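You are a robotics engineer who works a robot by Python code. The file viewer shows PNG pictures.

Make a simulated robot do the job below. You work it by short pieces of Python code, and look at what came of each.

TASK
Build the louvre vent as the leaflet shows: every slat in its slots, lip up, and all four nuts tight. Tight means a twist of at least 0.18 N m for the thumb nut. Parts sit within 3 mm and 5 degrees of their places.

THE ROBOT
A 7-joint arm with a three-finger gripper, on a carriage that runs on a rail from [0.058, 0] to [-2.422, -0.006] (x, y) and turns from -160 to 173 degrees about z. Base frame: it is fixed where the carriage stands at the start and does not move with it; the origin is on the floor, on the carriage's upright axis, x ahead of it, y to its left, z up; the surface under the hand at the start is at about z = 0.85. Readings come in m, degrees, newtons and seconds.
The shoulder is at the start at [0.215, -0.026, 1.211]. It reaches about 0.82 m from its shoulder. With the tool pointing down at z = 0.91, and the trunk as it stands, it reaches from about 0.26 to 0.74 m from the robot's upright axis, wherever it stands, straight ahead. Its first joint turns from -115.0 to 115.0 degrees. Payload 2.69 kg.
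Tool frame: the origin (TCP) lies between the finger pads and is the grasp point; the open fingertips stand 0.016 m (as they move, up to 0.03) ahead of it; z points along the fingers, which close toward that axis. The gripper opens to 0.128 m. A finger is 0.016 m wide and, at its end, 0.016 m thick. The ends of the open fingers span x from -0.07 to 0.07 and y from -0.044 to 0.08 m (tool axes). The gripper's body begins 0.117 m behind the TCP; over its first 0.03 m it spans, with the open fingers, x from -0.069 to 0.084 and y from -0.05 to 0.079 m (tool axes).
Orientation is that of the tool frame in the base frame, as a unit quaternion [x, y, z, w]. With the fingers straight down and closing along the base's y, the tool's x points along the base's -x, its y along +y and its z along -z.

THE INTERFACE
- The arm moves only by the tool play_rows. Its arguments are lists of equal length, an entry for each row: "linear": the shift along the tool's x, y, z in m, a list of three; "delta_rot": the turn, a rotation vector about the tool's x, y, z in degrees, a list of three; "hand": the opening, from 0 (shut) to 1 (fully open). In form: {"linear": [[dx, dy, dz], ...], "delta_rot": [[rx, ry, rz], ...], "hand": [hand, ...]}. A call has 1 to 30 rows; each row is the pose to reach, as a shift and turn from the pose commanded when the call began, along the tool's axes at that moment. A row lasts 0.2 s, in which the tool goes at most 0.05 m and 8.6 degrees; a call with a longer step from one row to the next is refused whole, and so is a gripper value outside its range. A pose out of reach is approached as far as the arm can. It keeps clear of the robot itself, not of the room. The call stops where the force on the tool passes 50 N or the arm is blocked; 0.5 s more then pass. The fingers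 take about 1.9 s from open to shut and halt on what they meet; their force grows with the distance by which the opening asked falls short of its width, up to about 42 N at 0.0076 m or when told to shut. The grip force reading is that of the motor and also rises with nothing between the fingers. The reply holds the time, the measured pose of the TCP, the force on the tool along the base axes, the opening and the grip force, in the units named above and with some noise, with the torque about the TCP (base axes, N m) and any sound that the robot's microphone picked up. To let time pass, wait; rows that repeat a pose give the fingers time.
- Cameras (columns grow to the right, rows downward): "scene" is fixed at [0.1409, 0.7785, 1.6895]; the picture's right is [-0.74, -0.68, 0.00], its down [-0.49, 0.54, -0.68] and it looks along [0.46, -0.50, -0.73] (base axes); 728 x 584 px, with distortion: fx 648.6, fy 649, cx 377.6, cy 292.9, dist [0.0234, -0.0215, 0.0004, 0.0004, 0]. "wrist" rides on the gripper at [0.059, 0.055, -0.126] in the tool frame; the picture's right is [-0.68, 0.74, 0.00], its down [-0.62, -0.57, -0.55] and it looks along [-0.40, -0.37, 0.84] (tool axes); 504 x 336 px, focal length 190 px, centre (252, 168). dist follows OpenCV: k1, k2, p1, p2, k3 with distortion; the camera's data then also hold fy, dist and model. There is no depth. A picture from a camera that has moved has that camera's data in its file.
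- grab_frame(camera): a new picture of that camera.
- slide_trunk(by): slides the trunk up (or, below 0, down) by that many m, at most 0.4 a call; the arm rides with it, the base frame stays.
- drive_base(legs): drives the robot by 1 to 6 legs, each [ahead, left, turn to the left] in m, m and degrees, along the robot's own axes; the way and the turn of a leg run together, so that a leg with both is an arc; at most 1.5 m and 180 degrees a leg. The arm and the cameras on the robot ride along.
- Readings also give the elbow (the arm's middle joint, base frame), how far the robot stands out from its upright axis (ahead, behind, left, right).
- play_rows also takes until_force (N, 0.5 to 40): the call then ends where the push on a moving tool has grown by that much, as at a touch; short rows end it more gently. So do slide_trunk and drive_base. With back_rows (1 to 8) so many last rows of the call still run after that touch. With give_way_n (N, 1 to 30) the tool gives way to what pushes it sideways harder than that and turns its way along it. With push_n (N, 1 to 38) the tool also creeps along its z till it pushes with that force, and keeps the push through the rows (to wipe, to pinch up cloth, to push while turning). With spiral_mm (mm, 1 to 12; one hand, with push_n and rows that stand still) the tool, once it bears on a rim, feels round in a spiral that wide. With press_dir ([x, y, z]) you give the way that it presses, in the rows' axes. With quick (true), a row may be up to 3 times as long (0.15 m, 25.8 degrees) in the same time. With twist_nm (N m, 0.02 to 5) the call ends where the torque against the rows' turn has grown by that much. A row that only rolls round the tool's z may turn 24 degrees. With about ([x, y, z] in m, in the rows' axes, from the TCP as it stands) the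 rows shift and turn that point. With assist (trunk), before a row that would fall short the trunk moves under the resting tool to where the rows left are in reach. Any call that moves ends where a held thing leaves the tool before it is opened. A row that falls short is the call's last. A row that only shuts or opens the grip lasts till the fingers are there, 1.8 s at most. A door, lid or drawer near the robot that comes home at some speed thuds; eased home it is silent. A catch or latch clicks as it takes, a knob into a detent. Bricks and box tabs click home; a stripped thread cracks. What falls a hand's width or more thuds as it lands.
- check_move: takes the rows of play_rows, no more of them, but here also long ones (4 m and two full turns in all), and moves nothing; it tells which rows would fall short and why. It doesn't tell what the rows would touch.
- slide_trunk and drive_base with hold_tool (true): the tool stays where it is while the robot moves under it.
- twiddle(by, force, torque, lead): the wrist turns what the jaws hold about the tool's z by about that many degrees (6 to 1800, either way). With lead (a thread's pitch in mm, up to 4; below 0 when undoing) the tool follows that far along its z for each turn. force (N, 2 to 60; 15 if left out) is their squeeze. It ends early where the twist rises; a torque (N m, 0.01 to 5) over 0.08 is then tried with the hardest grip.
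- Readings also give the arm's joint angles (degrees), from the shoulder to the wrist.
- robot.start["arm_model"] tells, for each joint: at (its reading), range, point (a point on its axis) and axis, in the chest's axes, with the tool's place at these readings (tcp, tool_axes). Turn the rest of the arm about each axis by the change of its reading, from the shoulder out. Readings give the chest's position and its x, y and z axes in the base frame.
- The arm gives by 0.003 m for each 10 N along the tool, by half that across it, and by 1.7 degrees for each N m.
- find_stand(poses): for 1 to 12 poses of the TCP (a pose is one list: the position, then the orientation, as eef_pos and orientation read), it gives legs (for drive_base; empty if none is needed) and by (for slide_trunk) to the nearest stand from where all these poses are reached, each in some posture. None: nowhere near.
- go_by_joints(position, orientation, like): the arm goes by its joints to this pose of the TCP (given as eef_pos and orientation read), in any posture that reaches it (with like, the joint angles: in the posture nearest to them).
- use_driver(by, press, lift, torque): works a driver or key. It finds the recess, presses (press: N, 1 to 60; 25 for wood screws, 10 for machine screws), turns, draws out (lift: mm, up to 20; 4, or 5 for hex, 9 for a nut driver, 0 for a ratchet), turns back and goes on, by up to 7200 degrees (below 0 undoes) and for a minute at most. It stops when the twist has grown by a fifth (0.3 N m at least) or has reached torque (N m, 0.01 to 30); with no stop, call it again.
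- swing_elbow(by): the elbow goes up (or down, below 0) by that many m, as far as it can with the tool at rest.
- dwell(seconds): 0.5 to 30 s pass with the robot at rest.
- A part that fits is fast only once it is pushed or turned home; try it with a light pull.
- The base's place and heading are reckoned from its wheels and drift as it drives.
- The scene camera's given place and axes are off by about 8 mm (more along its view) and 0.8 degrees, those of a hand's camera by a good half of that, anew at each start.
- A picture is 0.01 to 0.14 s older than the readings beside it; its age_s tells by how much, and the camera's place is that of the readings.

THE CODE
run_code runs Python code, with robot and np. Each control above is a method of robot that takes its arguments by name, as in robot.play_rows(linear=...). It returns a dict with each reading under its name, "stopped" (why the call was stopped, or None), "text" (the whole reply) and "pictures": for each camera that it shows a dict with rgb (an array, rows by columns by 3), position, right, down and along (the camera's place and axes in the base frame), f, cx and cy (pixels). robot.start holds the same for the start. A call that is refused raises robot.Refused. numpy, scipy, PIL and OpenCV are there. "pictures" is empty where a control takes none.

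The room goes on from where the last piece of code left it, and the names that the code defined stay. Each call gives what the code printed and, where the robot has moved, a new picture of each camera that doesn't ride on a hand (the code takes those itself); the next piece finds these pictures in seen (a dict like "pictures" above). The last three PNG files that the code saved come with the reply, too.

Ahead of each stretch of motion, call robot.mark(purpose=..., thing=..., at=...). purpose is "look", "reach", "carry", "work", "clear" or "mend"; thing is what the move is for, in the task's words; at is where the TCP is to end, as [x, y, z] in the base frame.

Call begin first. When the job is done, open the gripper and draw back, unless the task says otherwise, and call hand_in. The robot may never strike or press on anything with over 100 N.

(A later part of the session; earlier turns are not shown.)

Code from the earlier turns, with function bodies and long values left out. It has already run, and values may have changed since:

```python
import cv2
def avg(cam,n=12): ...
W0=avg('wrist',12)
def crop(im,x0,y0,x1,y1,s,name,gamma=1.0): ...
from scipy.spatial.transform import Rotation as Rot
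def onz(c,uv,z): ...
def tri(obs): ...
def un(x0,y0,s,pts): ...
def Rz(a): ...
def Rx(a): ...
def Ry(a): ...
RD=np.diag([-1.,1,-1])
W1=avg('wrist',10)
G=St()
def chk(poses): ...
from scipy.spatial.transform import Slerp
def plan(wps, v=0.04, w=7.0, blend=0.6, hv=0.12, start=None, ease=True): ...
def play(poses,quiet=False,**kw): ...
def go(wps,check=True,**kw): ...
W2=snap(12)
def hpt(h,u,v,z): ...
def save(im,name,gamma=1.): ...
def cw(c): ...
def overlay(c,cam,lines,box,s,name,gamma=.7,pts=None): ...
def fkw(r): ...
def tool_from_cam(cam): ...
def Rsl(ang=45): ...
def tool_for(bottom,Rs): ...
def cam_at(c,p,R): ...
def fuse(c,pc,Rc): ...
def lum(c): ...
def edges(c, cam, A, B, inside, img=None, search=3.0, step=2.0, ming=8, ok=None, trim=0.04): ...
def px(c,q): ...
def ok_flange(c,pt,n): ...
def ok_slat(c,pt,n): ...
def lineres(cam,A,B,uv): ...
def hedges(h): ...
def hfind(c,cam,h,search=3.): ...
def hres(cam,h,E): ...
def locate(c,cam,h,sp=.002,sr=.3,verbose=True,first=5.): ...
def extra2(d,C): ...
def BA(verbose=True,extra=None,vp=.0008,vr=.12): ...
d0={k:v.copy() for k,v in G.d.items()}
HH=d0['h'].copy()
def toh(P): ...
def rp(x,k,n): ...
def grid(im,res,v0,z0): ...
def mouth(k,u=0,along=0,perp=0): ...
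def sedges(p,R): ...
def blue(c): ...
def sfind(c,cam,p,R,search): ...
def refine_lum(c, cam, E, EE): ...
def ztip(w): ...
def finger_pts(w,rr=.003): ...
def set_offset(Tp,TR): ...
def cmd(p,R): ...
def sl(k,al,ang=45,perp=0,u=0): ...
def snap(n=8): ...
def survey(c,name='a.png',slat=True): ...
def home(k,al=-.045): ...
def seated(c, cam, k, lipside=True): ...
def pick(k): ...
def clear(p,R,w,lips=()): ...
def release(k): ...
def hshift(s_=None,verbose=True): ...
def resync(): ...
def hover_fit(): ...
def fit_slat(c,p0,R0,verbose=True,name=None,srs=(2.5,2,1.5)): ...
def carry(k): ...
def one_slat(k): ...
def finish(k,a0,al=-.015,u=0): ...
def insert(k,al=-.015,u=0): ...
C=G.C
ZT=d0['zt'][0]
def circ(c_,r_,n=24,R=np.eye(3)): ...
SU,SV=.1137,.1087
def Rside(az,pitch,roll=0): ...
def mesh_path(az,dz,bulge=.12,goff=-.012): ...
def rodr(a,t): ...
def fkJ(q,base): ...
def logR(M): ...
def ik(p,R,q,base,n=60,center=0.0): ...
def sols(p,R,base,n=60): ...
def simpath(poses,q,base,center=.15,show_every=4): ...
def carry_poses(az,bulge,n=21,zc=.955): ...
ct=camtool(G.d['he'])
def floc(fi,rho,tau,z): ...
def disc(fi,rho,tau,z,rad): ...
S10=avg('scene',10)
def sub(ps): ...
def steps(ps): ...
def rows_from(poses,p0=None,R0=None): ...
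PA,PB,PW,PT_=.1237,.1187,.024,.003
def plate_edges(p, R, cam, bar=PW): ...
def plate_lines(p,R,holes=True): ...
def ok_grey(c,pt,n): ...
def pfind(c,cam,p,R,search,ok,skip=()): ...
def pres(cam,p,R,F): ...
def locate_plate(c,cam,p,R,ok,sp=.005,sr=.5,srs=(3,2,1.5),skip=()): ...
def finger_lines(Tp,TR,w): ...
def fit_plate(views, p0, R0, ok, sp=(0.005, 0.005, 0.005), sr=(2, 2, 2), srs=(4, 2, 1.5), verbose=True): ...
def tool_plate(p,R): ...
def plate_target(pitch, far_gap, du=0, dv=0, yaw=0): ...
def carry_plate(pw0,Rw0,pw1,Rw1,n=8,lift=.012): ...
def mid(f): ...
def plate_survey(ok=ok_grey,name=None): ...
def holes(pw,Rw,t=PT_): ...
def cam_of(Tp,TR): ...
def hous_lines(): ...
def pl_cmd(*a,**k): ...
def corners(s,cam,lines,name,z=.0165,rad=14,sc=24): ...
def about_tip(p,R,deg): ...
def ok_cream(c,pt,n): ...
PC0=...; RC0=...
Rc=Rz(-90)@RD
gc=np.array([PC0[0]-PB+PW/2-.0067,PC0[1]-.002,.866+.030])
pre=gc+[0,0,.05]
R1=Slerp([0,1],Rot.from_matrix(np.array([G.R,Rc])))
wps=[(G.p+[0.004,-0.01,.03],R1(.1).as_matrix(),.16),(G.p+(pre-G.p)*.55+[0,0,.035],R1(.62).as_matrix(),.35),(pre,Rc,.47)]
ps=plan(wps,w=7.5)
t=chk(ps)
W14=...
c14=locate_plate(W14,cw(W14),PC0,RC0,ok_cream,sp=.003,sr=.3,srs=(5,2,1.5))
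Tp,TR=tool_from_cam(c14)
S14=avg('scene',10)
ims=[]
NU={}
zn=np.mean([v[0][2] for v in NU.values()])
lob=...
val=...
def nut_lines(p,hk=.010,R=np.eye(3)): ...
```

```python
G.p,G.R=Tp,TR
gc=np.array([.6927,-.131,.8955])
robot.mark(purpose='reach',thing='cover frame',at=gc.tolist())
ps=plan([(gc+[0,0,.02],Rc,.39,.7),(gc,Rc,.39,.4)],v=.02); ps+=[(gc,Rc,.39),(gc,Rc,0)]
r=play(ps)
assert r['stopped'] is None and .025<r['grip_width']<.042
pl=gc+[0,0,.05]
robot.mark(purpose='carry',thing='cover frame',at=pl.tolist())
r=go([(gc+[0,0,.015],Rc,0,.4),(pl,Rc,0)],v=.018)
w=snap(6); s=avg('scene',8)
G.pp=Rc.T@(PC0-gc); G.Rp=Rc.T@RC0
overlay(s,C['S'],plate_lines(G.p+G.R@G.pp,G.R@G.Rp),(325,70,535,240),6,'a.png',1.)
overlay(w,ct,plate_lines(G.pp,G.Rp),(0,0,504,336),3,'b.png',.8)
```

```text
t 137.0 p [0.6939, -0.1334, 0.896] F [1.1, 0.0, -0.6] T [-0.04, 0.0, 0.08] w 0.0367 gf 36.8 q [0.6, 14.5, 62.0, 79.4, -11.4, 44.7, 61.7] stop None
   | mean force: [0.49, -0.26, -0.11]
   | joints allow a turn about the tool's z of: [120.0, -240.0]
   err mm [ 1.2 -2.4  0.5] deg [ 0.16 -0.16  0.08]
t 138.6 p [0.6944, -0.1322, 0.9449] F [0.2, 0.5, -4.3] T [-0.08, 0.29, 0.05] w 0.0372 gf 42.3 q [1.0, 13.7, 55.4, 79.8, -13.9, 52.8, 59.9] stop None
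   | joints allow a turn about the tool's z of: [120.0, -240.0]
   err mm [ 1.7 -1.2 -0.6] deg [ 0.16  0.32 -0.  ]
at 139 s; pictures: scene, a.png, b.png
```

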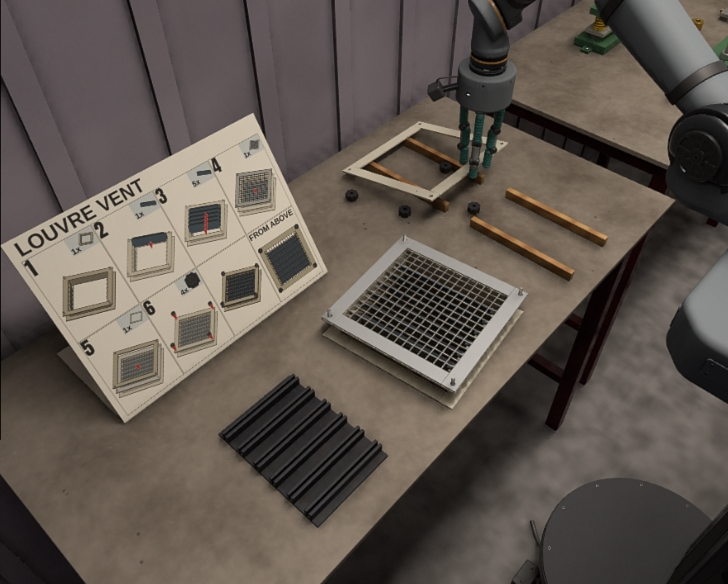

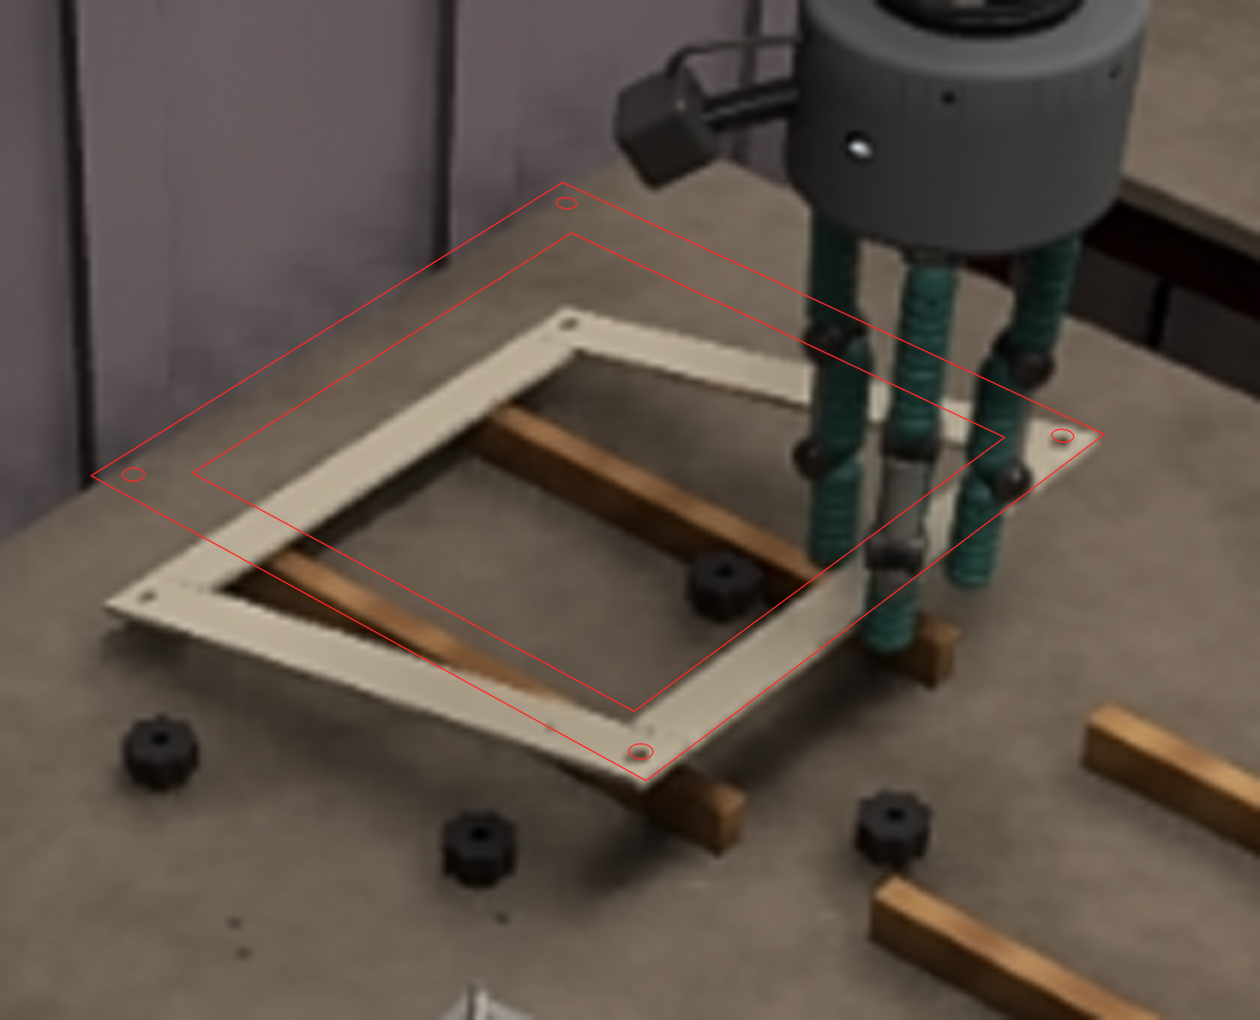

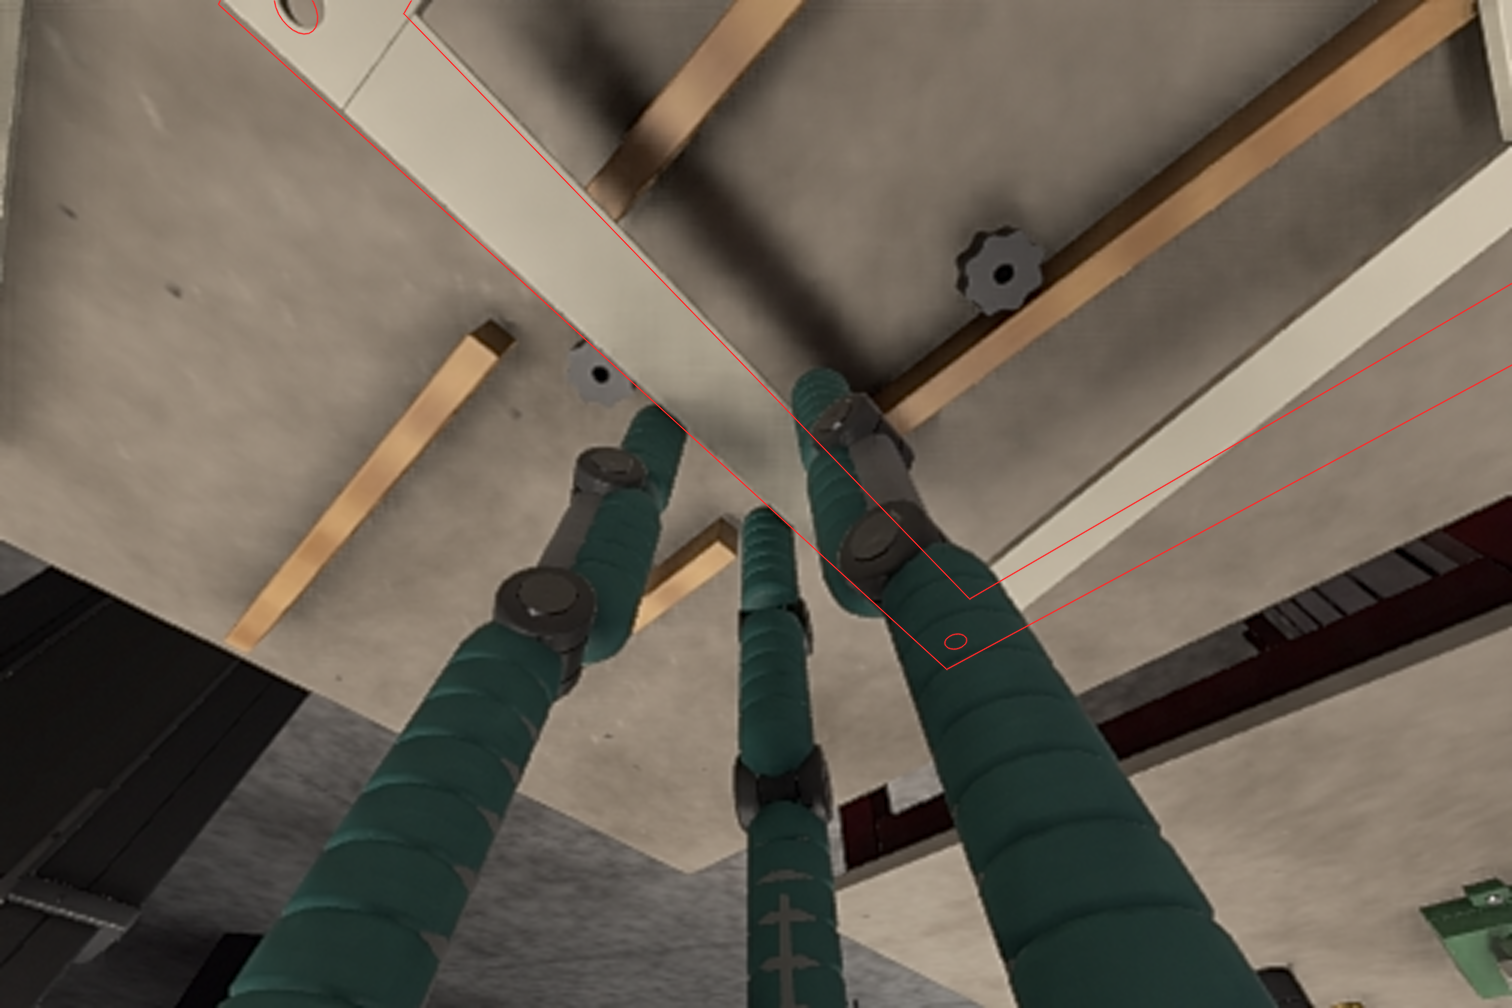

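```python
robot.mark(purpose='mend',thing='cover frame',at=gc.tolist())
r=go([(gc+[0,0,.0005],Rc,0)],v=.005,until_force=7.,blend=.4)
w=snap(4); s=avg('scene',6)
pw,Rw=fit_plate([(s,C['S'],.5)],PC0,RC0,ok_cream,sp=(.005,.005,.003),sr=(1,1,2),srs=(5,2.5,1.5)); print(pw,pw-PC0,np.degrees(Rot.from_matrix(Rw@RC0.T).as_rotvec()))
overlay(s,C['S'],plate_lines(pw,Rw),(325,70,535,240),6,'a.png',1.)
```

```text
t 141.3 p [0.6957, -0.1319, 0.8953] F [1.0, 0.9, -0.4] T [0.0, -0.25, 0.04] w 0.037 gf 42.0 q [0.5, 14.6, 62.0, 79.3, -11.0, 44.4, 61.5] stop None
   | joints allow a turn about the tool's z of: [120.0, -240.0]
   err mm [ 3.  -0.9 -0.7] deg [ 0.08 -0.57 -0.  ]
edges [(0, 45, 0.08), (1, 25, -0.18), (2, 26, -0.03), (3, 40, 0.26), (4, 36, -0.13), (5, 20, 0.38), (6, 21, 0.11), (7, 33, -0.51)]
[ 0.8067 -0.1163  0.8752] [0.0009 0.0007 0.0008] [ 0.0498 -0.0044 -0.1435]
at 141 s; pictures: scene, a.png
```

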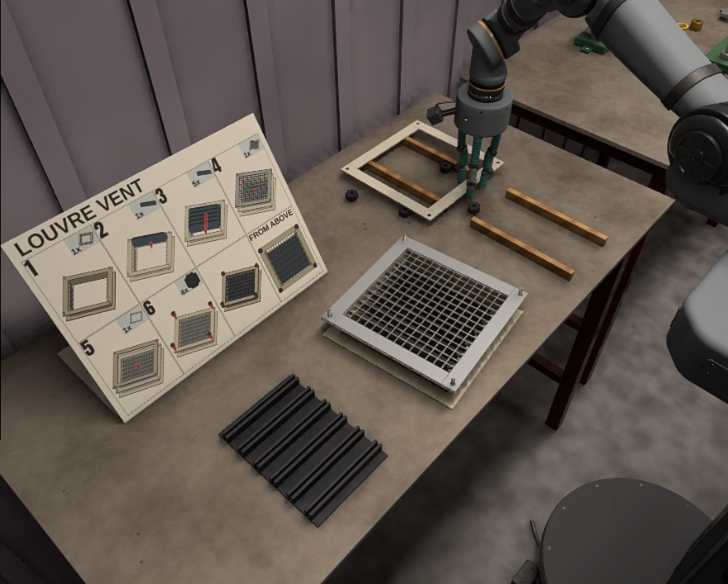

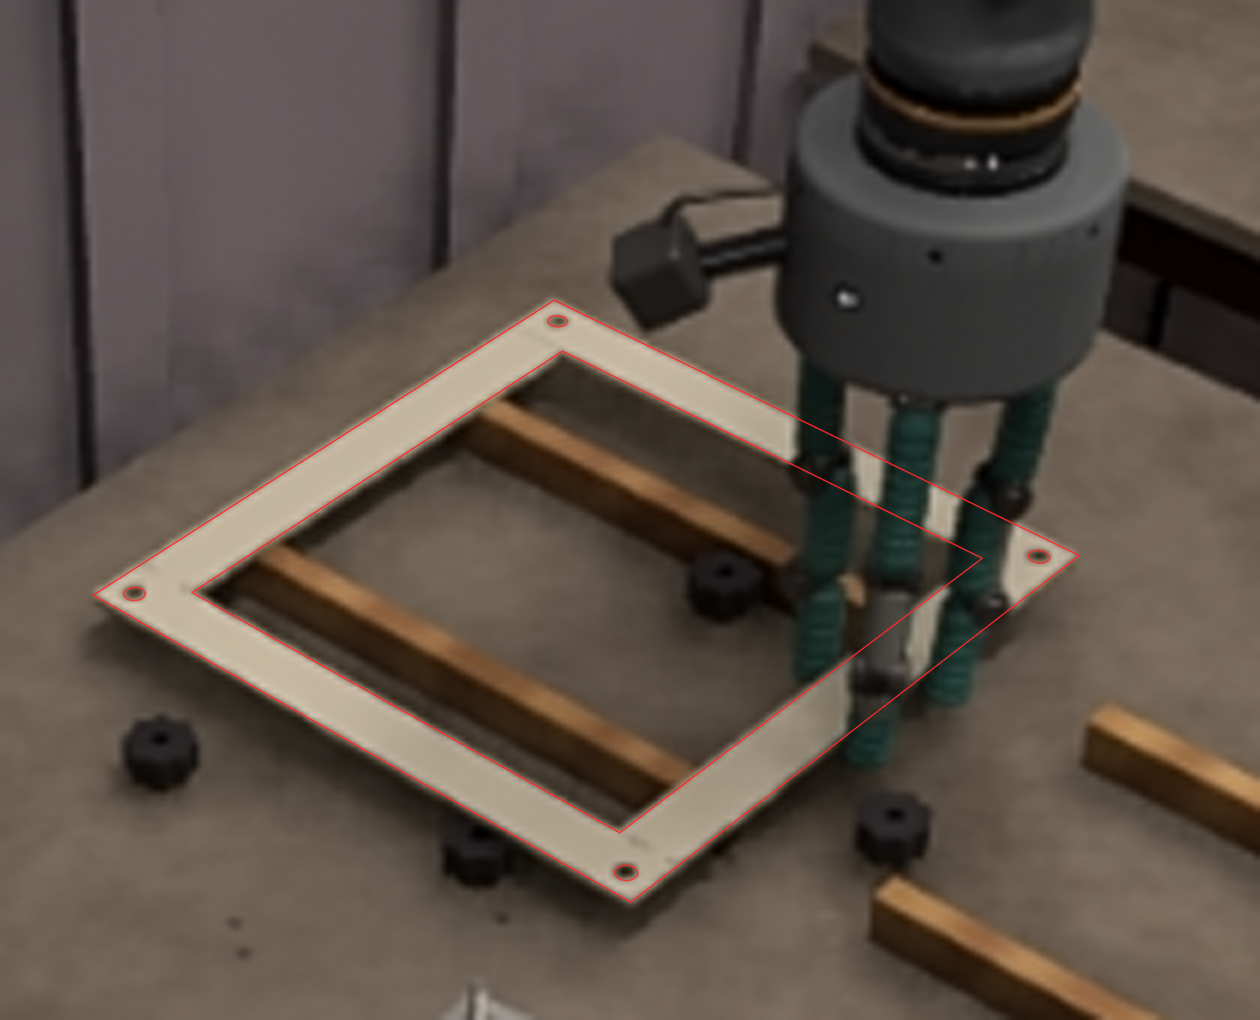

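```python
import inspect, time
s=avg('scene',4)
print(type(s), s.keys() if hasattr(s,'keys') else None)
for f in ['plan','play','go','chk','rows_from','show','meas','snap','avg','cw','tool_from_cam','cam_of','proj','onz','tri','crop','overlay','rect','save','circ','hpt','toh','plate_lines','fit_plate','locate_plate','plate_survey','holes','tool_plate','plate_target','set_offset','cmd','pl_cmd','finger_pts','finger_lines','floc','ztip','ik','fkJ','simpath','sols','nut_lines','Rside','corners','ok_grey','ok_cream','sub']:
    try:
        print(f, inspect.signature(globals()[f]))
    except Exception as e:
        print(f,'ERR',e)
print(G.p,G.R,G.hand)
```

```text
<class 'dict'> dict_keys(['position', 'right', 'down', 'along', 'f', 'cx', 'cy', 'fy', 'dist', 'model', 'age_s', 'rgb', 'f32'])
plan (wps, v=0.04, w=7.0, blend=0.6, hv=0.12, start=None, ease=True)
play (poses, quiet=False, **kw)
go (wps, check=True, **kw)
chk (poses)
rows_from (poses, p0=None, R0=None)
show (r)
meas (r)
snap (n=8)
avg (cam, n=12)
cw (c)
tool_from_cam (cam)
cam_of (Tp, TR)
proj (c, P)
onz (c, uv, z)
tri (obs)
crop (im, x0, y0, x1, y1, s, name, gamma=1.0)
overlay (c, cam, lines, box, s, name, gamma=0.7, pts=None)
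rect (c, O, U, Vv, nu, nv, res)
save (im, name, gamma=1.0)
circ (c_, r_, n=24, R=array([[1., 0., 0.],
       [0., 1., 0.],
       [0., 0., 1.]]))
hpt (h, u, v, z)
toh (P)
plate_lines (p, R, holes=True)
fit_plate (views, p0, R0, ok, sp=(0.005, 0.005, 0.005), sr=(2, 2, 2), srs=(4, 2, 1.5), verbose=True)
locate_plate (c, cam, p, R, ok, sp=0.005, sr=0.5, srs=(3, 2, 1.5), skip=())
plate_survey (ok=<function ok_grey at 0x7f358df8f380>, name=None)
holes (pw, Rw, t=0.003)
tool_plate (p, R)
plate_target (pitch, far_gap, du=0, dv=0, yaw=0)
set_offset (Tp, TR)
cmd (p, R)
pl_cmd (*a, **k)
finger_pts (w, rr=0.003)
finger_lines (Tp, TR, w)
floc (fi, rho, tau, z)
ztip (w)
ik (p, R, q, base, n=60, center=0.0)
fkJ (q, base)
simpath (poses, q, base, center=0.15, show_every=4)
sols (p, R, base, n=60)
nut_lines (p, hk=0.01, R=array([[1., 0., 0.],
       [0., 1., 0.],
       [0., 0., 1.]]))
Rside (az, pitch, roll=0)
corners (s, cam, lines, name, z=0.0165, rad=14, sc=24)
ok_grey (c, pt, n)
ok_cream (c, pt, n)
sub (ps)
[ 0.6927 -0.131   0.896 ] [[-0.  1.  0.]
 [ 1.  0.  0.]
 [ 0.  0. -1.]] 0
at 141 s; pictures: none, as the robot has not moved
```

```python
save(s['f32'] if 'f32' in s else s['rgb'],'scene_now.png',0.8)
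wv=snap(4)
save(wv['f32'],'wrist_now.png',0.8)
print(pw,Rw)
print(PA,PB,PW,PT_,PC0,RC0)
print(NU)
print(G.last.keys())
print({k:G.last[k] for k in G.last if k not in ('text','pictures')})
print(G.pp,G.Rp,G.op,G.oR)
```

```text
[ 0.8067 -0.1163  0.8752] [[ 0.0011 -1.      0.0003]
 [ 1.      0.0011 -0.0012]
 [ 0.0012  0.0003  1.    ]]
0.1237 0.1187 0.024 0.003 [ 0.8058 -0.1171  0.8744] [[-0.0014 -1.      0.0003]
 [ 1.     -0.0014 -0.0003]
 [ 0.0003  0.0003  1.    ]]
{'far': (array([0.8611, 0.0412, 0.8678]), [array([0.1, 0. ]), array([0.2, 0. ]), array([-0.1,  0. ])]), 'bat': (array([ 0.7787, -0.1581,  0.8679]), [array([0.2, 0.2]), array([ 0.1, -0.1]), array([0.1, 0.1])]), 'near': (array([ 0.6566, -0.0909,  0.868 ]), [array([ 0., -0.]), array([-0. , -0.1])])}
dict_keys(['stopped', 'text', 'time_s', 'eef_pos', 'orientation', 'ft_force', 'wrist_torque', 'grip_width', 'grasp_force', 'joint angles', 'elbow', "joints allow a turn about the tool's z of", 'trunk travel left (down, up)', 'robot x, y, heading', 'stands out', 'chest position', 'chest axes', 'pictures'])
{'stopped': None, 'time_s': 141.3, 'eef_pos': [0.6957, -0.1319, 0.8953], 'orientation': [0.707, 0.707, 0.004, 0.003], 'ft_force': [1.0, 0.9, -0.4], 'wrist_torque': [0.0, -0.25, 0.04], 'grip_width': 0.037, 'grasp_force': 42.0, 'joint angles': [0.5, 14.6, 62.0, 79.3, -11.0, 44.4, 61.5], 'elbow': [0.5262, -0.0832, 1.3375], "joints allow a turn about the tool's z of": [120.0, -240.0], 'trunk travel left (down, up)': [-0.849, 0.141], 'robot x, y, heading': [0.0471, -0.0042, -1.7], 'stands out': [0.723, 2.686, 0.22, 0.219], 'chest position': [0.0518, 0.0011, 1.2317], 'chest axes': [[0.9997, -0.0259, -0.0001], [0.0259, 0.9997, 0.0], [0.0001, 0.0, 1.0]]}
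[0.0139 0.1131 0.0211] [[ 1.     -0.0014 -0.0003]
 [-0.0014 -1.      0.0003]
 [-0.0003 -0.0003 -1.    ]] [-0.0019 -0.001  -0.0003] [[ 1.      0.0079 -0.0004]
 [-0.0079  1.      0.0005]
 [ 0.0004 -0.0005  1.    ]]
at 141 s; pictures: scene_now.png, wrist_now.png
```

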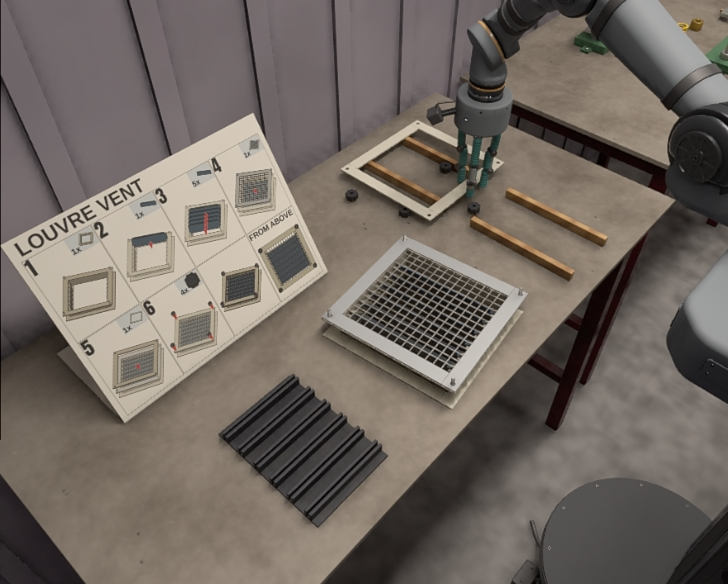

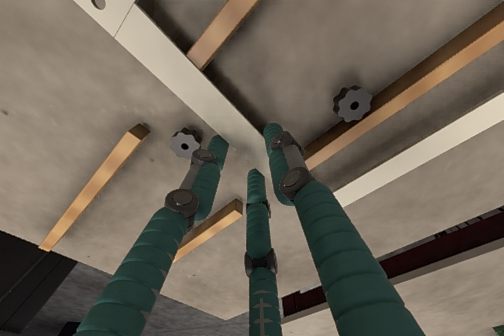

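```python
pw,Rw=fit_plate([(s,C['S'],.5)],pw,Rw,ok_cream,sp=(.003,.003,.001),sr=(.3,.3,1),srs=(3,1.5))
print(pw,np.degrees(Rot.from_matrix(Rw@RC0.T).as_rotvec()))
ZU=ZT+.020
def hook(th,w,dx=0.,dz=0.,rr=.004,pw_=None,back=0.):
    # pair's lowest point dz above the table, its upper side dx (along x) short of the far bar's inner lower corner
    p_=pw if pw_ is None else pw_
    t=np.radians(th); R=Ry(-th)@Rc; r=w/2+.008
    E=(.020-dz-(.016-rr)*np.sin(t)-rr)/np.cos(t)+rr
    A=np.array([p_[0]+PB-PW-dx,p_[1],ZU])
    return A-R@np.array([0,-r/2+.008,ztip(w)-E+back]),R,E
th=37.
pH,RH,E=hook(th,.038,0,.0003); print(pH,RH,E)
fp=finger_pts(.038,.004)@RH.T+pH; print('lowest',fp[:,2].min()-ZT)
base=(0.053,-1.7,1.232); q0=np.array(G.last['joint angles'])
pv,_,_=hook(th,.038,.001,.0003,back=.030)
wps=[(G.p,None,.35),(G.p+[0,0,.03],Rc,.35),(pv+[-.04,0,.012],Ry(-th+5)@Rc,.31),(pv,RH,.038/.128),(pH,RH,.038/.128)]
ps=plan(wps); print(len(ps)); print(chk(sub(ps)))
out=simpath(ps,q0,base)
print([ (j['range']) for j in robot.start['arm_model']['joints']] if 'joints' in robot.start['arm_model'] else robot.start['arm_model'])
```

```text
edges [(0, 45, 0.08), (1, 25, -0.18), (2, 26, -0.02), (3, 40, 0.25), (4, 36, -0.13), (5, 20, 0.38), (6, 21, 0.1), (7, 33, -0.51)]
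[ 0.8067 -0.1163  0.8752] [ 0.0543 -0.0022 -0.1437]
[ 0.8965 -0.1163  0.8873] [[-0.      0.7986  0.6018]
 [ 1.      0.      0.    ]
 [-0.      0.6018 -0.7986]] 0.01461588123181921
lowest 0.00037873850704184253
12
every row is in reach
   0 [-15.  28. 108.  60.  -1.  12. 162.] el [ 0.53 -0.07  1.33] wr [ 0.69 -0.13  1.18] e 0.0 sv 0.062
   4 [-27.  43. 106.  55.  -0.  16. 156.] el [ 0.51 -0.06  1.34] wr [ 0.69 -0.13  1.2 ] e 0.0 sv 0.063
   8 [-34.  50. 113.  50.  37. -10. 136.] el [ 0.52 -0.05  1.31] wr [ 0.69 -0.12  1.17] e 0.0 sv 0.037
   11 [-18.  28. 124.  38.  54. -18. 129.] el [ 0.55 -0.06  1.25] wr [ 0.73 -0.12  1.11] e 0.0 sv 0.021
{'at': [9.46, 9.84, 17.01, 96.95, -22.04, 77.98, -41.33], 'range': [[-112.0, 112.0], [-135.0, 135.0], [-18.0, 155.0], [2.0, 147.0], [-164.0, 164.0], [-164.0, 164.0], [-172.0, 172.0]], 'point': [[0.06, 0.0, -0.1], [0.2149, -0.0258, -0.02], [0.2149, -0.0258, 0.0], [0.3259, -0.0647, 0.2644], [0.4036, -0.092, 0.2662], [0.5403, -0.1398, 0.2018], [0.5403, -0.1398, 0.1318]], 'axis': [[0.0, 0.0, -1.0], [0.0, 0.0, -1.0], [0.3306, 0.9438, 0.0], [0.3306, 0.9438, 0.0], [0.8624, -0.3021, -0.4062], [0.5722, 0.65, -0.5], [0.0001, 0.0001, -1.0]], 'slides': [False, False, False, False, False, False, False], 'tcp': [0.5404, -0.1398, -0.0782], 'tool_axes': [[-1.0, 0.0005, -0.0001], [0.0005, 1.0, 0.0001], [0.0001, 0.0001, -1.0]]}
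at 141 s; pictures: scene
```

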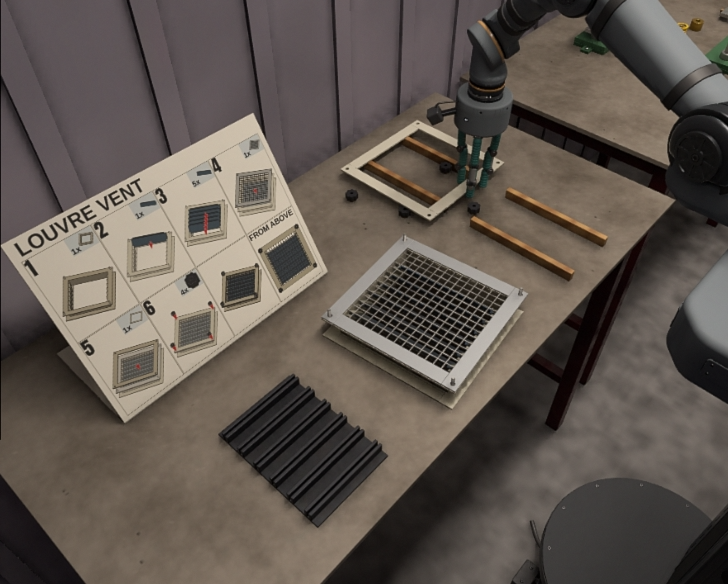

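```python
q0=np.array(robot.start['arm_model']['at'])
qn=np.array(G.last['joint angles'])
print(fkJ(qn,base)[0],G.p)
Q,wst=simpath(ps,qn,base,show_every=3)
# the cover in the hand, and its place
Rp_=RH.T@Rw; pp_=RH.T@(pw-pH)
def cover_target(pitch,gap,du=0,dv=0,yaw=0):
    # the holes at +v (far from the hand) over their studs, the underside gap above the mesh there
    R=Rz(HH[2]+yaw)@Rx(-pitch)
    hole=hpt(HH,du,SV+dv,HH[3]+.003+gap)
    return hole-R@np.array([0,SV,-PT_]),R
pc_,Rc_=cover_target(4,.025); Rt=Rc_@Rp_.T; pt_=pc_-Rt@pp_
print(pt_,Rt.round(2))
wps2=[(pH+[0,0,.05],RH,0),((pH+pt_)/2+[0,0,.05],Rz(-41)@RH,0),(pt_,Rt,0)]
ps2=plan(wps2,start=(pH,RH,0)); Q2,wst=simpath(ps2,Q[-1],base,show_every=2)
print(chk(sub(ps+ps2)))
```

```text
[ 0.6969 -0.1346  0.8959] [ 0.6927 -0.131   0.896 ]
   0 [ -0.  15.  62.  80. -12.  44.  62.] el [ 0.53 -0.08  1.34] wr [ 0.69 -0.13  1.18] e 0.0 sv 0.061
   3 [ -1.  15.  60.  81. -12.  45.  61.] el [ 0.52 -0.08  1.35] wr [ 0.69 -0.13  1.19] e 0.0 sv 0.061
   6 [-2. 17. 58. 83.  4. 28. 57.] el [ 0.52 -0.07  1.35] wr [ 0.69 -0.12  1.19] e 0.0 sv 0.051
   9 [ 1. 11. 66. 77. 66. 10.  7.] el [ 0.54 -0.08  1.31] wr [ 0.7  -0.12  1.15] e 0.0 sv 0.012
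   11 [ 4.  7. 77. 61. 51. 11. 24.] el [ 0.55 -0.08  1.26] wr [ 0.73 -0.12  1.11] e 0.0 sv 0.012
[0.5561 0.1094 0.9533] [[ 0.99  0.09  0.08]
 [ 0.12 -0.75 -0.65]
 [-0.    0.66 -0.75]]
   0 [ 3.  7. 74. 63. 48. 11. 27.] el [ 0.55 -0.08  1.28] wr [ 0.73 -0.12  1.13] e 0.0 sv 0.013
   2 [ 16. -14.  63.  81.  77.  -2.  17.] el [ 0.53 -0.07  1.33] wr [ 0.7  -0.08  1.17] e 0.0 sv 0.013
   4 [ 24. -35.  56.  94.  85. -21.  41.] el [ 0.51 -0.02  1.36] wr [0.65 0.   1.18] e 0.0 sv 0.034
   6 [ 15. -36.  51. 105.  98. -33.  56.] el [0.5  0.03 1.39] wr [0.62 0.07 1.19] e 0.0 sv 0.044
   8 [  4. -31.  49. 111. 112. -43.  67.] el [0.48 0.09 1.4 ] wr [0.59 0.14 1.19] e 0.0 sv 0.053
   10 [-10. -24.  50. 113. 126. -50.  76.] el [0.47 0.15 1.39] wr [0.56 0.2  1.18] e 0.0 sv 0.061
   12 [-24. -13.  51. 111. 140. -56.  82.] el [0.46 0.2  1.38] wr [0.54 0.26 1.17] e 0.0 sv 0.069
   14 [-35.  -2.  53. 109. 149. -60.  86.] el [0.45 0.23 1.38] wr [0.53 0.29 1.16] e 0.0 sv 0.072
every row is in reach
at 141 s; pictures: scene
```

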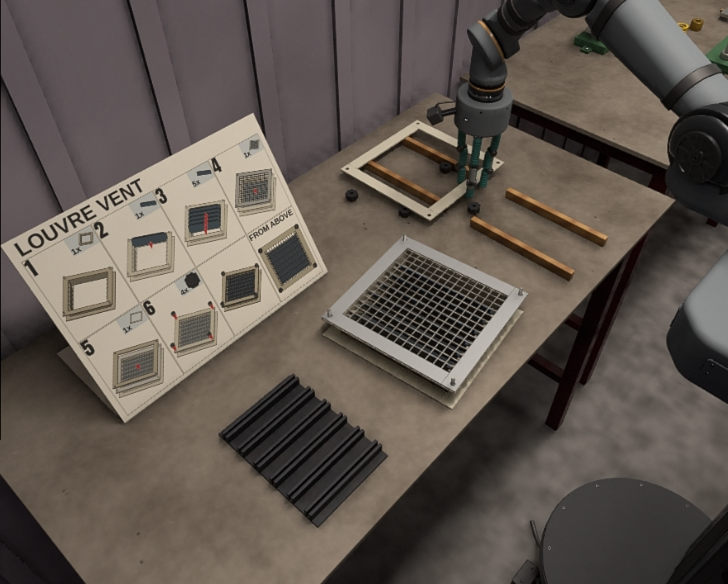

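```python
robot.mark(purpose='mend',thing='cover frame',at=pv.round(4).tolist())
pv,_,_=hook(th,.038,.001,.0003,back=.024)
ps=[(G.p.copy(),G.R,.35)]+plan([(G.p+[0,0,.028],Rc,.35,.6),(pv+[-.03,0,.014],Ry(-th+4)@Rc,.31),(pv,RH,.038/.128,.6)],start=(G.p,G.R,.35))
print(len(ps)); r=play(ps)
time.sleep(.3); wv=snap(8); s=avg('scene',8)
save(wv['f32'],'w.png',.8)
```

```text
10
t 144.1 p [0.8835, -0.1177, 0.9072] F [-0.9, -0.1, 0.0] T [0.0, 0.01, 0.01] w 0.039 gf 0.0 q [14.4, -6.7, 71.6, 69.5, 68.5, 6.9, 11.0] stop None
   | joints allow a turn about the tool's z of: [160.0, -250.0]
   err mm [ 2.4 -1.4  0.8] deg [ 0.21 -0.28 -0.1 ]
at 144 s; pictures: scene, w.png
```

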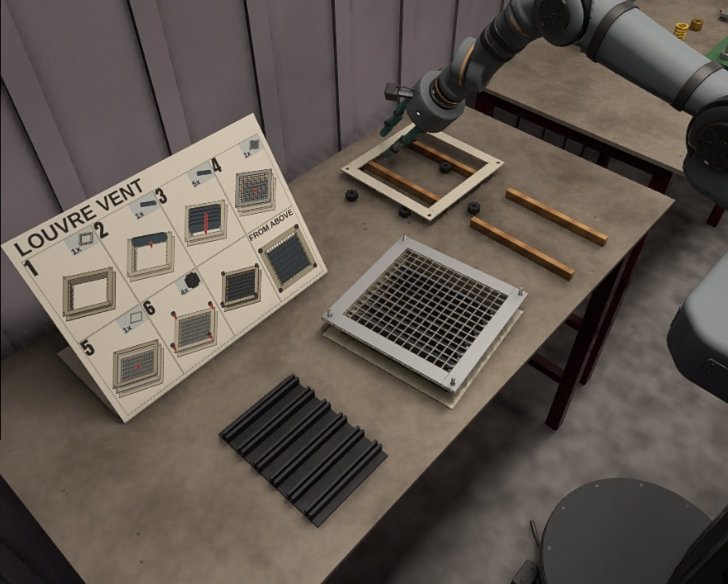

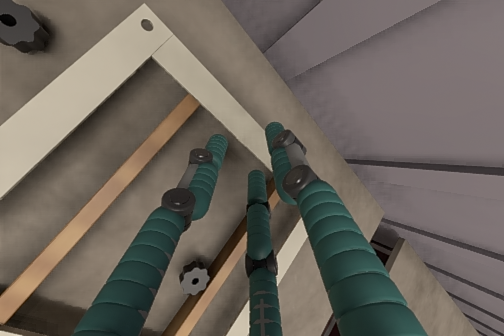

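```python
pw,Rw=fit_plate([(s,C['S'],.5)],pw,Rw,ok_cream,sp=(.003,.003,.001),sr=(.3,.3,1),srs=(3,1.5))
print(pw,np.degrees(Rot.from_matrix(Rw@RC0.T).as_rotvec()))
pwl=np.array([pw[0],pw[1],ZU+PT_]); Rwl=Rz(np.degrees(np.arctan2(Rw[1,0],Rw[0,0])))
cam=locate_plate(wv,cam_of(G.p,G.R),pwl,Rwl,ok_cream,sp=.003,sr=.4,srs=(5,3,1.5))
Tp,TR=tool_from_cam(cam); set_offset(Tp,TR)
overlay(wv,cam,plate_lines(pwl,Rwl)+[(l,(0,255,255)) for l in finger_lines(Tp,TR,.0385)],(0,0,400,336),3,'o.png')
```

```text
edges [(0, 46, 0.09), (1, 42, -0.23), (2, 32, -0.04), (3, 39, 0.04), (4, 36, -0.14), (5, 34, 0.33), (6, 29, 0.06), (7, 18, -0.39)]
[ 0.8065 -0.116   0.8755] [ 0.0717 -0.1213 -0.0352]
edges [(0, 69, np.float64(-0.07)), (2, 26, np.float64(0.05)), (3, 64, np.float64(0.09)), (4, 81, np.float64(0.05)), (6, 36, np.float64(0.02)), (7, 67, np.float64(-0.08))]
true-cmd mm [-0.5  0.8  1.2] [ 0.23 -0.11  0.1 ]
at 144 s; pictures: o.png
```

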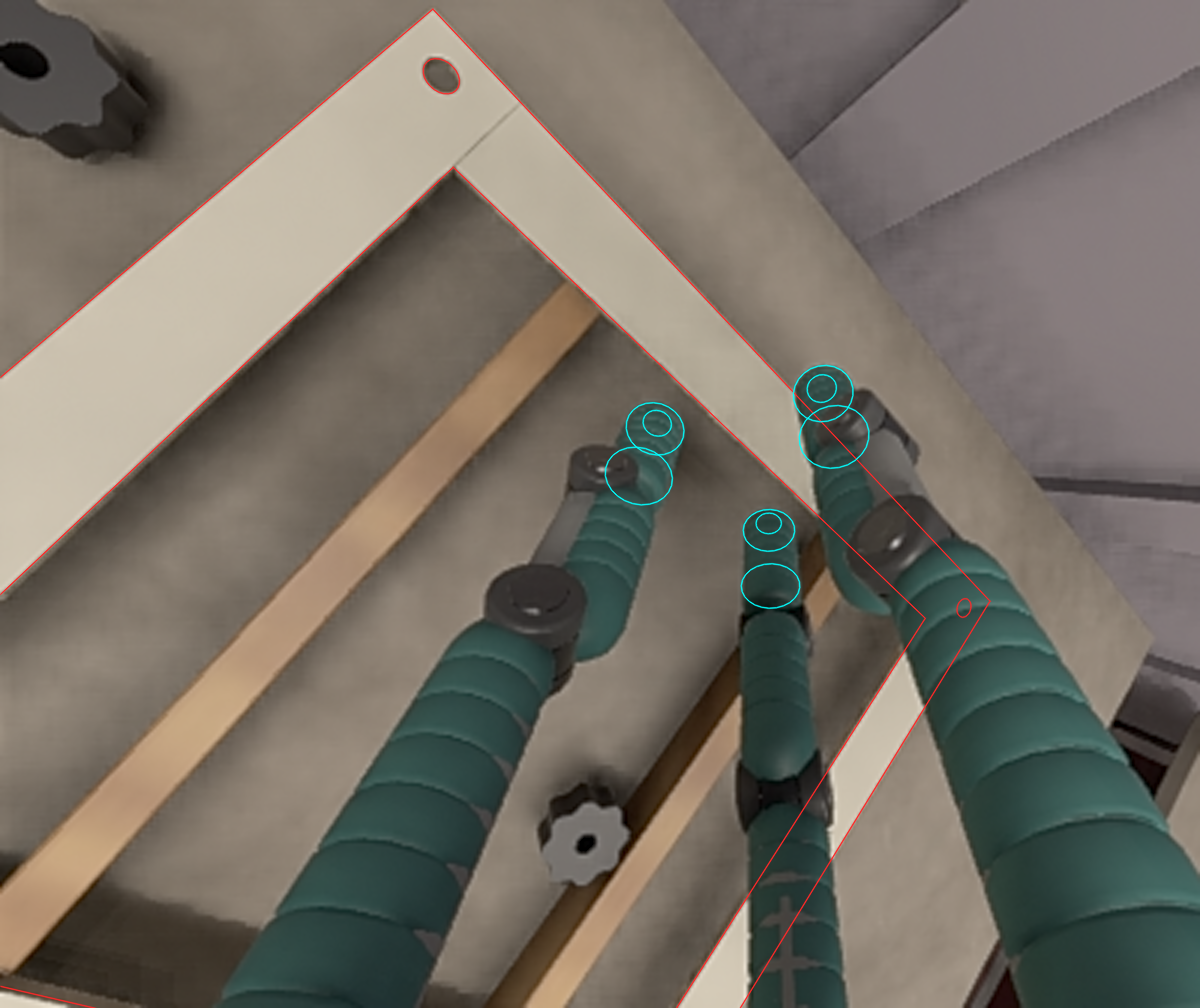

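```python
pH,RH,E=hook(th,.0385,.0005,-.0003,pw_=pwl); pc1,Rc1=cmd(pH,RH)
robot.mark(purpose='reach',thing='cover frame',at=pc1.round(4).tolist())
pm_,_=cmd(*hook(th,.0385,.001,-.0003,pw_=pwl,back=.004)[:2])
ps=plan([(pm_,Rc1,None),(pc1,Rc1,None,.4)],v=.005,blend=.4)
print(len(ps)); r=play(ps,until_force=6.)
time.sleep(.3); wv=snap(8)
cam=locate_plate(wv,cam_of(G.p+G.op,G.oR@G.R),pwl,Rwl,ok_cream,sp=.003,sr=.4,srs=(5,3,1.5))
Tp,TR=tool_from_cam(cam); set_offset(Tp,TR)
fp=finger_pts(.0385,.004)@TR.T+Tp; print('lowest',fp[:,2].min()-ZT,'vs target',((Tp-pH)*1000).round(1))
overlay(wv,cam,plate_lines(pwl,Rwl)+[(l,(0,255,255)) for l in finger_lines(Tp,TR,.0385)],(140,40,360,260),5,'o.png')
```

```text
8
t 146.1 p [0.8992, -0.1174, 0.8872] F [-1.0, 0.7, 2.3] T [-0.02, 0.05, -0.03] w 0.039 gf 0.2 q [5.6, 4.8, 78.3, 58.8, 46.6, 11.1, 28.8] stop None
   | joints allow a turn about the tool's z of: [140.0, -250.0]
   err mm [ 2.3 -0.6  1.7] deg [ 0.44 -0.39  0.  ]
edges [(0, 56, np.float64(-0.03)), (2, 28, np.float64(0.02)), (3, 65, np.float64(0.03)), (4, 62, np.float64(0.03)), (6, 22, np.float64(-0.01)), (7, 46, np.float64(-0.05))]
true-cmd mm [-0.8  0.2  1.7] [ 0.68 -0.1   0.29]
lowest 6.254312672604456e-05 vs target [-0.3 -0.6  0.5]
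at 146 s; pictures: scene, o.png
```

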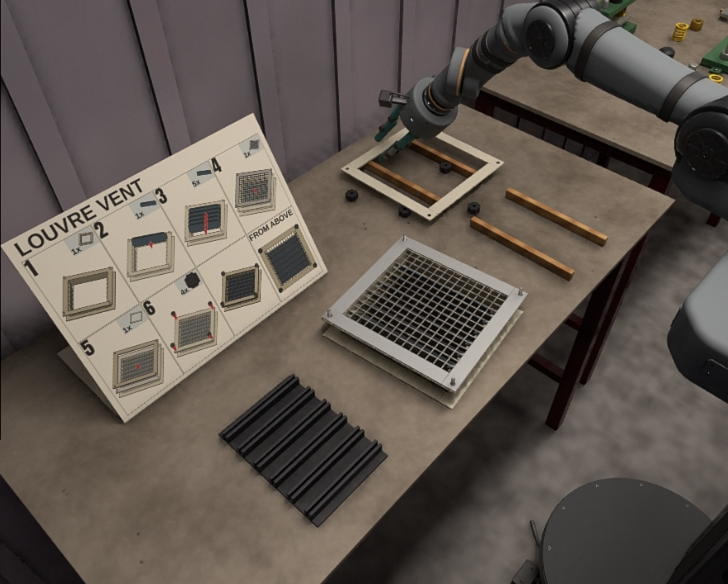

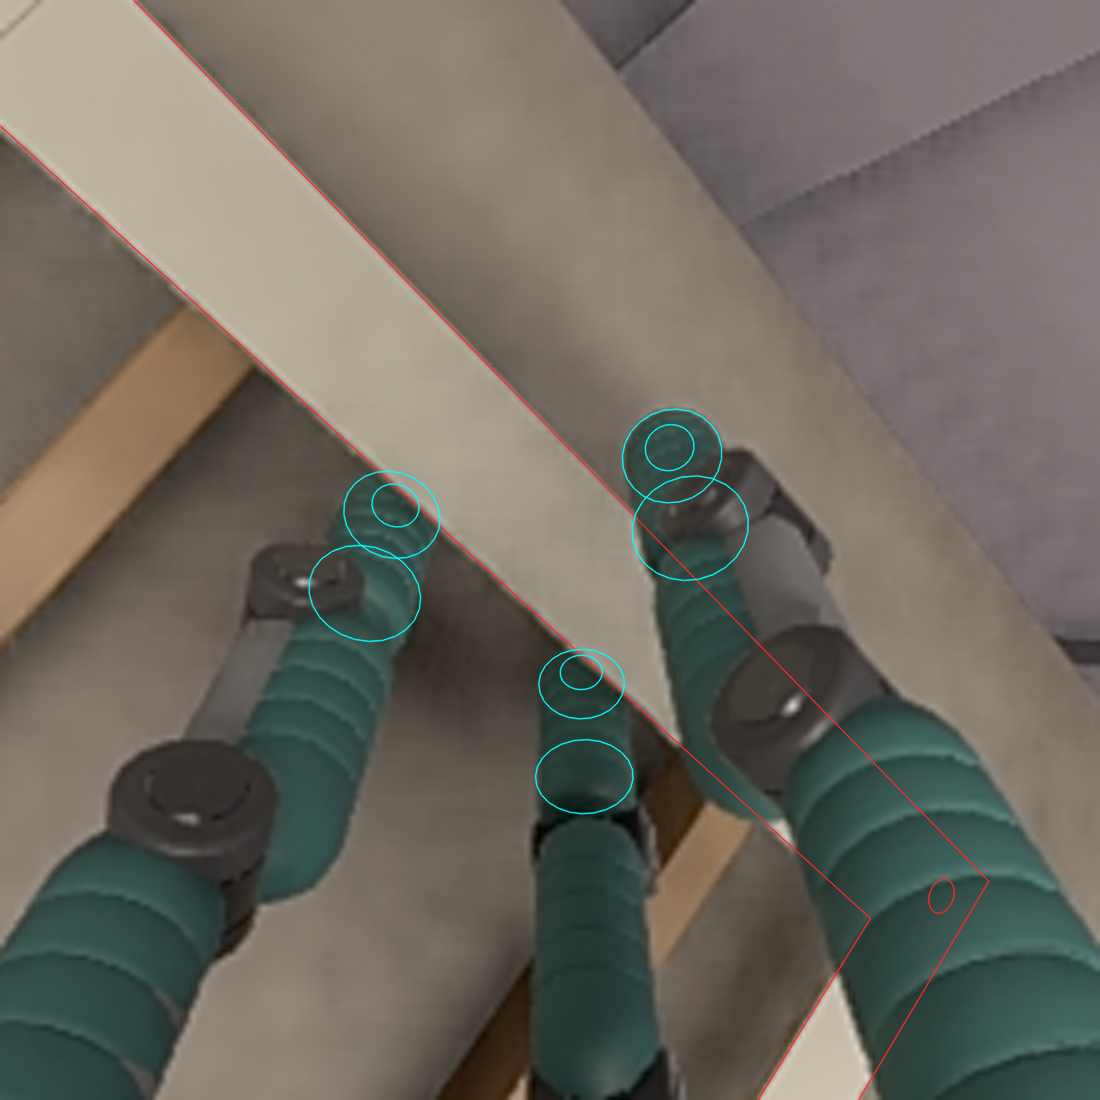

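```python
r=play([(G.p.copy(),G.R,.18)]*2)
time.sleep(.3); wv=snap(8); s=avg('scene',8)
G.pp=TR.T@(pwl-Tp); G.Rp=TR.T@Rwl
pp,Rp=fit_plate([(wv,ct,.5)],G.pp,G.Rp,ok_cream,sp=(.003,.003,.002),sr=(1.5,1.5,1),srs=(4,2,1.5))
print('moved in hand (world axes) mm',(TR@(pp-G.pp)*1000).round(1),np.degrees(Rot.from_matrix(TR@Rp@G.Rp.T@TR.T).as_rotvec()).round(2))
p2,R2=fit_plate([(s,C['S'],.5)],pw,Rw,ok_cream,sp=(.004,.004,.002),sr=(1,1,1),srs=(4,2,1.5)); print((p2-pw).round(4),np.degrees(Rot.from_matrix(R2@Rw.T).as_rotvec()).round(2))
overlay(wv,ct,plate_lines(pp,Rp)+[(l,(0,255,255)) for l in finger_lines(np.zeros(3),np.eye(3),r['grip_width'])],(140,40,360,260),5,'o.png')
```

```text
t 147.5 p [0.9033, -0.1188, 0.8854] F [0.1, 0.7, -0.1] T [0.06, -0.41, 0.03] w 0.0332 gf 38.6 q [6.0, 4.2, 79.0, 57.9, 48.5, 10.7, 27.4] stop None
   | mean force: [-1.49, 0.11, 1.05]
   | joints allow a turn about the tool's z of: [140.0, -250.0]
   err mm [ 6.4 -2.  -0.1] deg [ 0.36 -0.98 -0.02]
edges [(0, 56, -0.02), (2, 25, -0.01), (3, 63, 0.03), (4, 63, 0.01), (6, 21, 0.0), (7, 43, -0.01)]
moved in hand (world axes) mm [ 0.3 -0.9  2.1] [ 0.03  0.58 -0.1 ]
edges [(0, 45, 0.09), (1, 42, -0.23), (2, 32, -0.03), (3, 27, 0.06), (4, 36, -0.15), (5, 34, 0.31), (6, 26, 0.08), (7, 12, -0.44)]
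[0.0046 0.0004 0.0004] [ 0.03  0.02 -0.08]
at 147 s; pictures: scene, o.png
```

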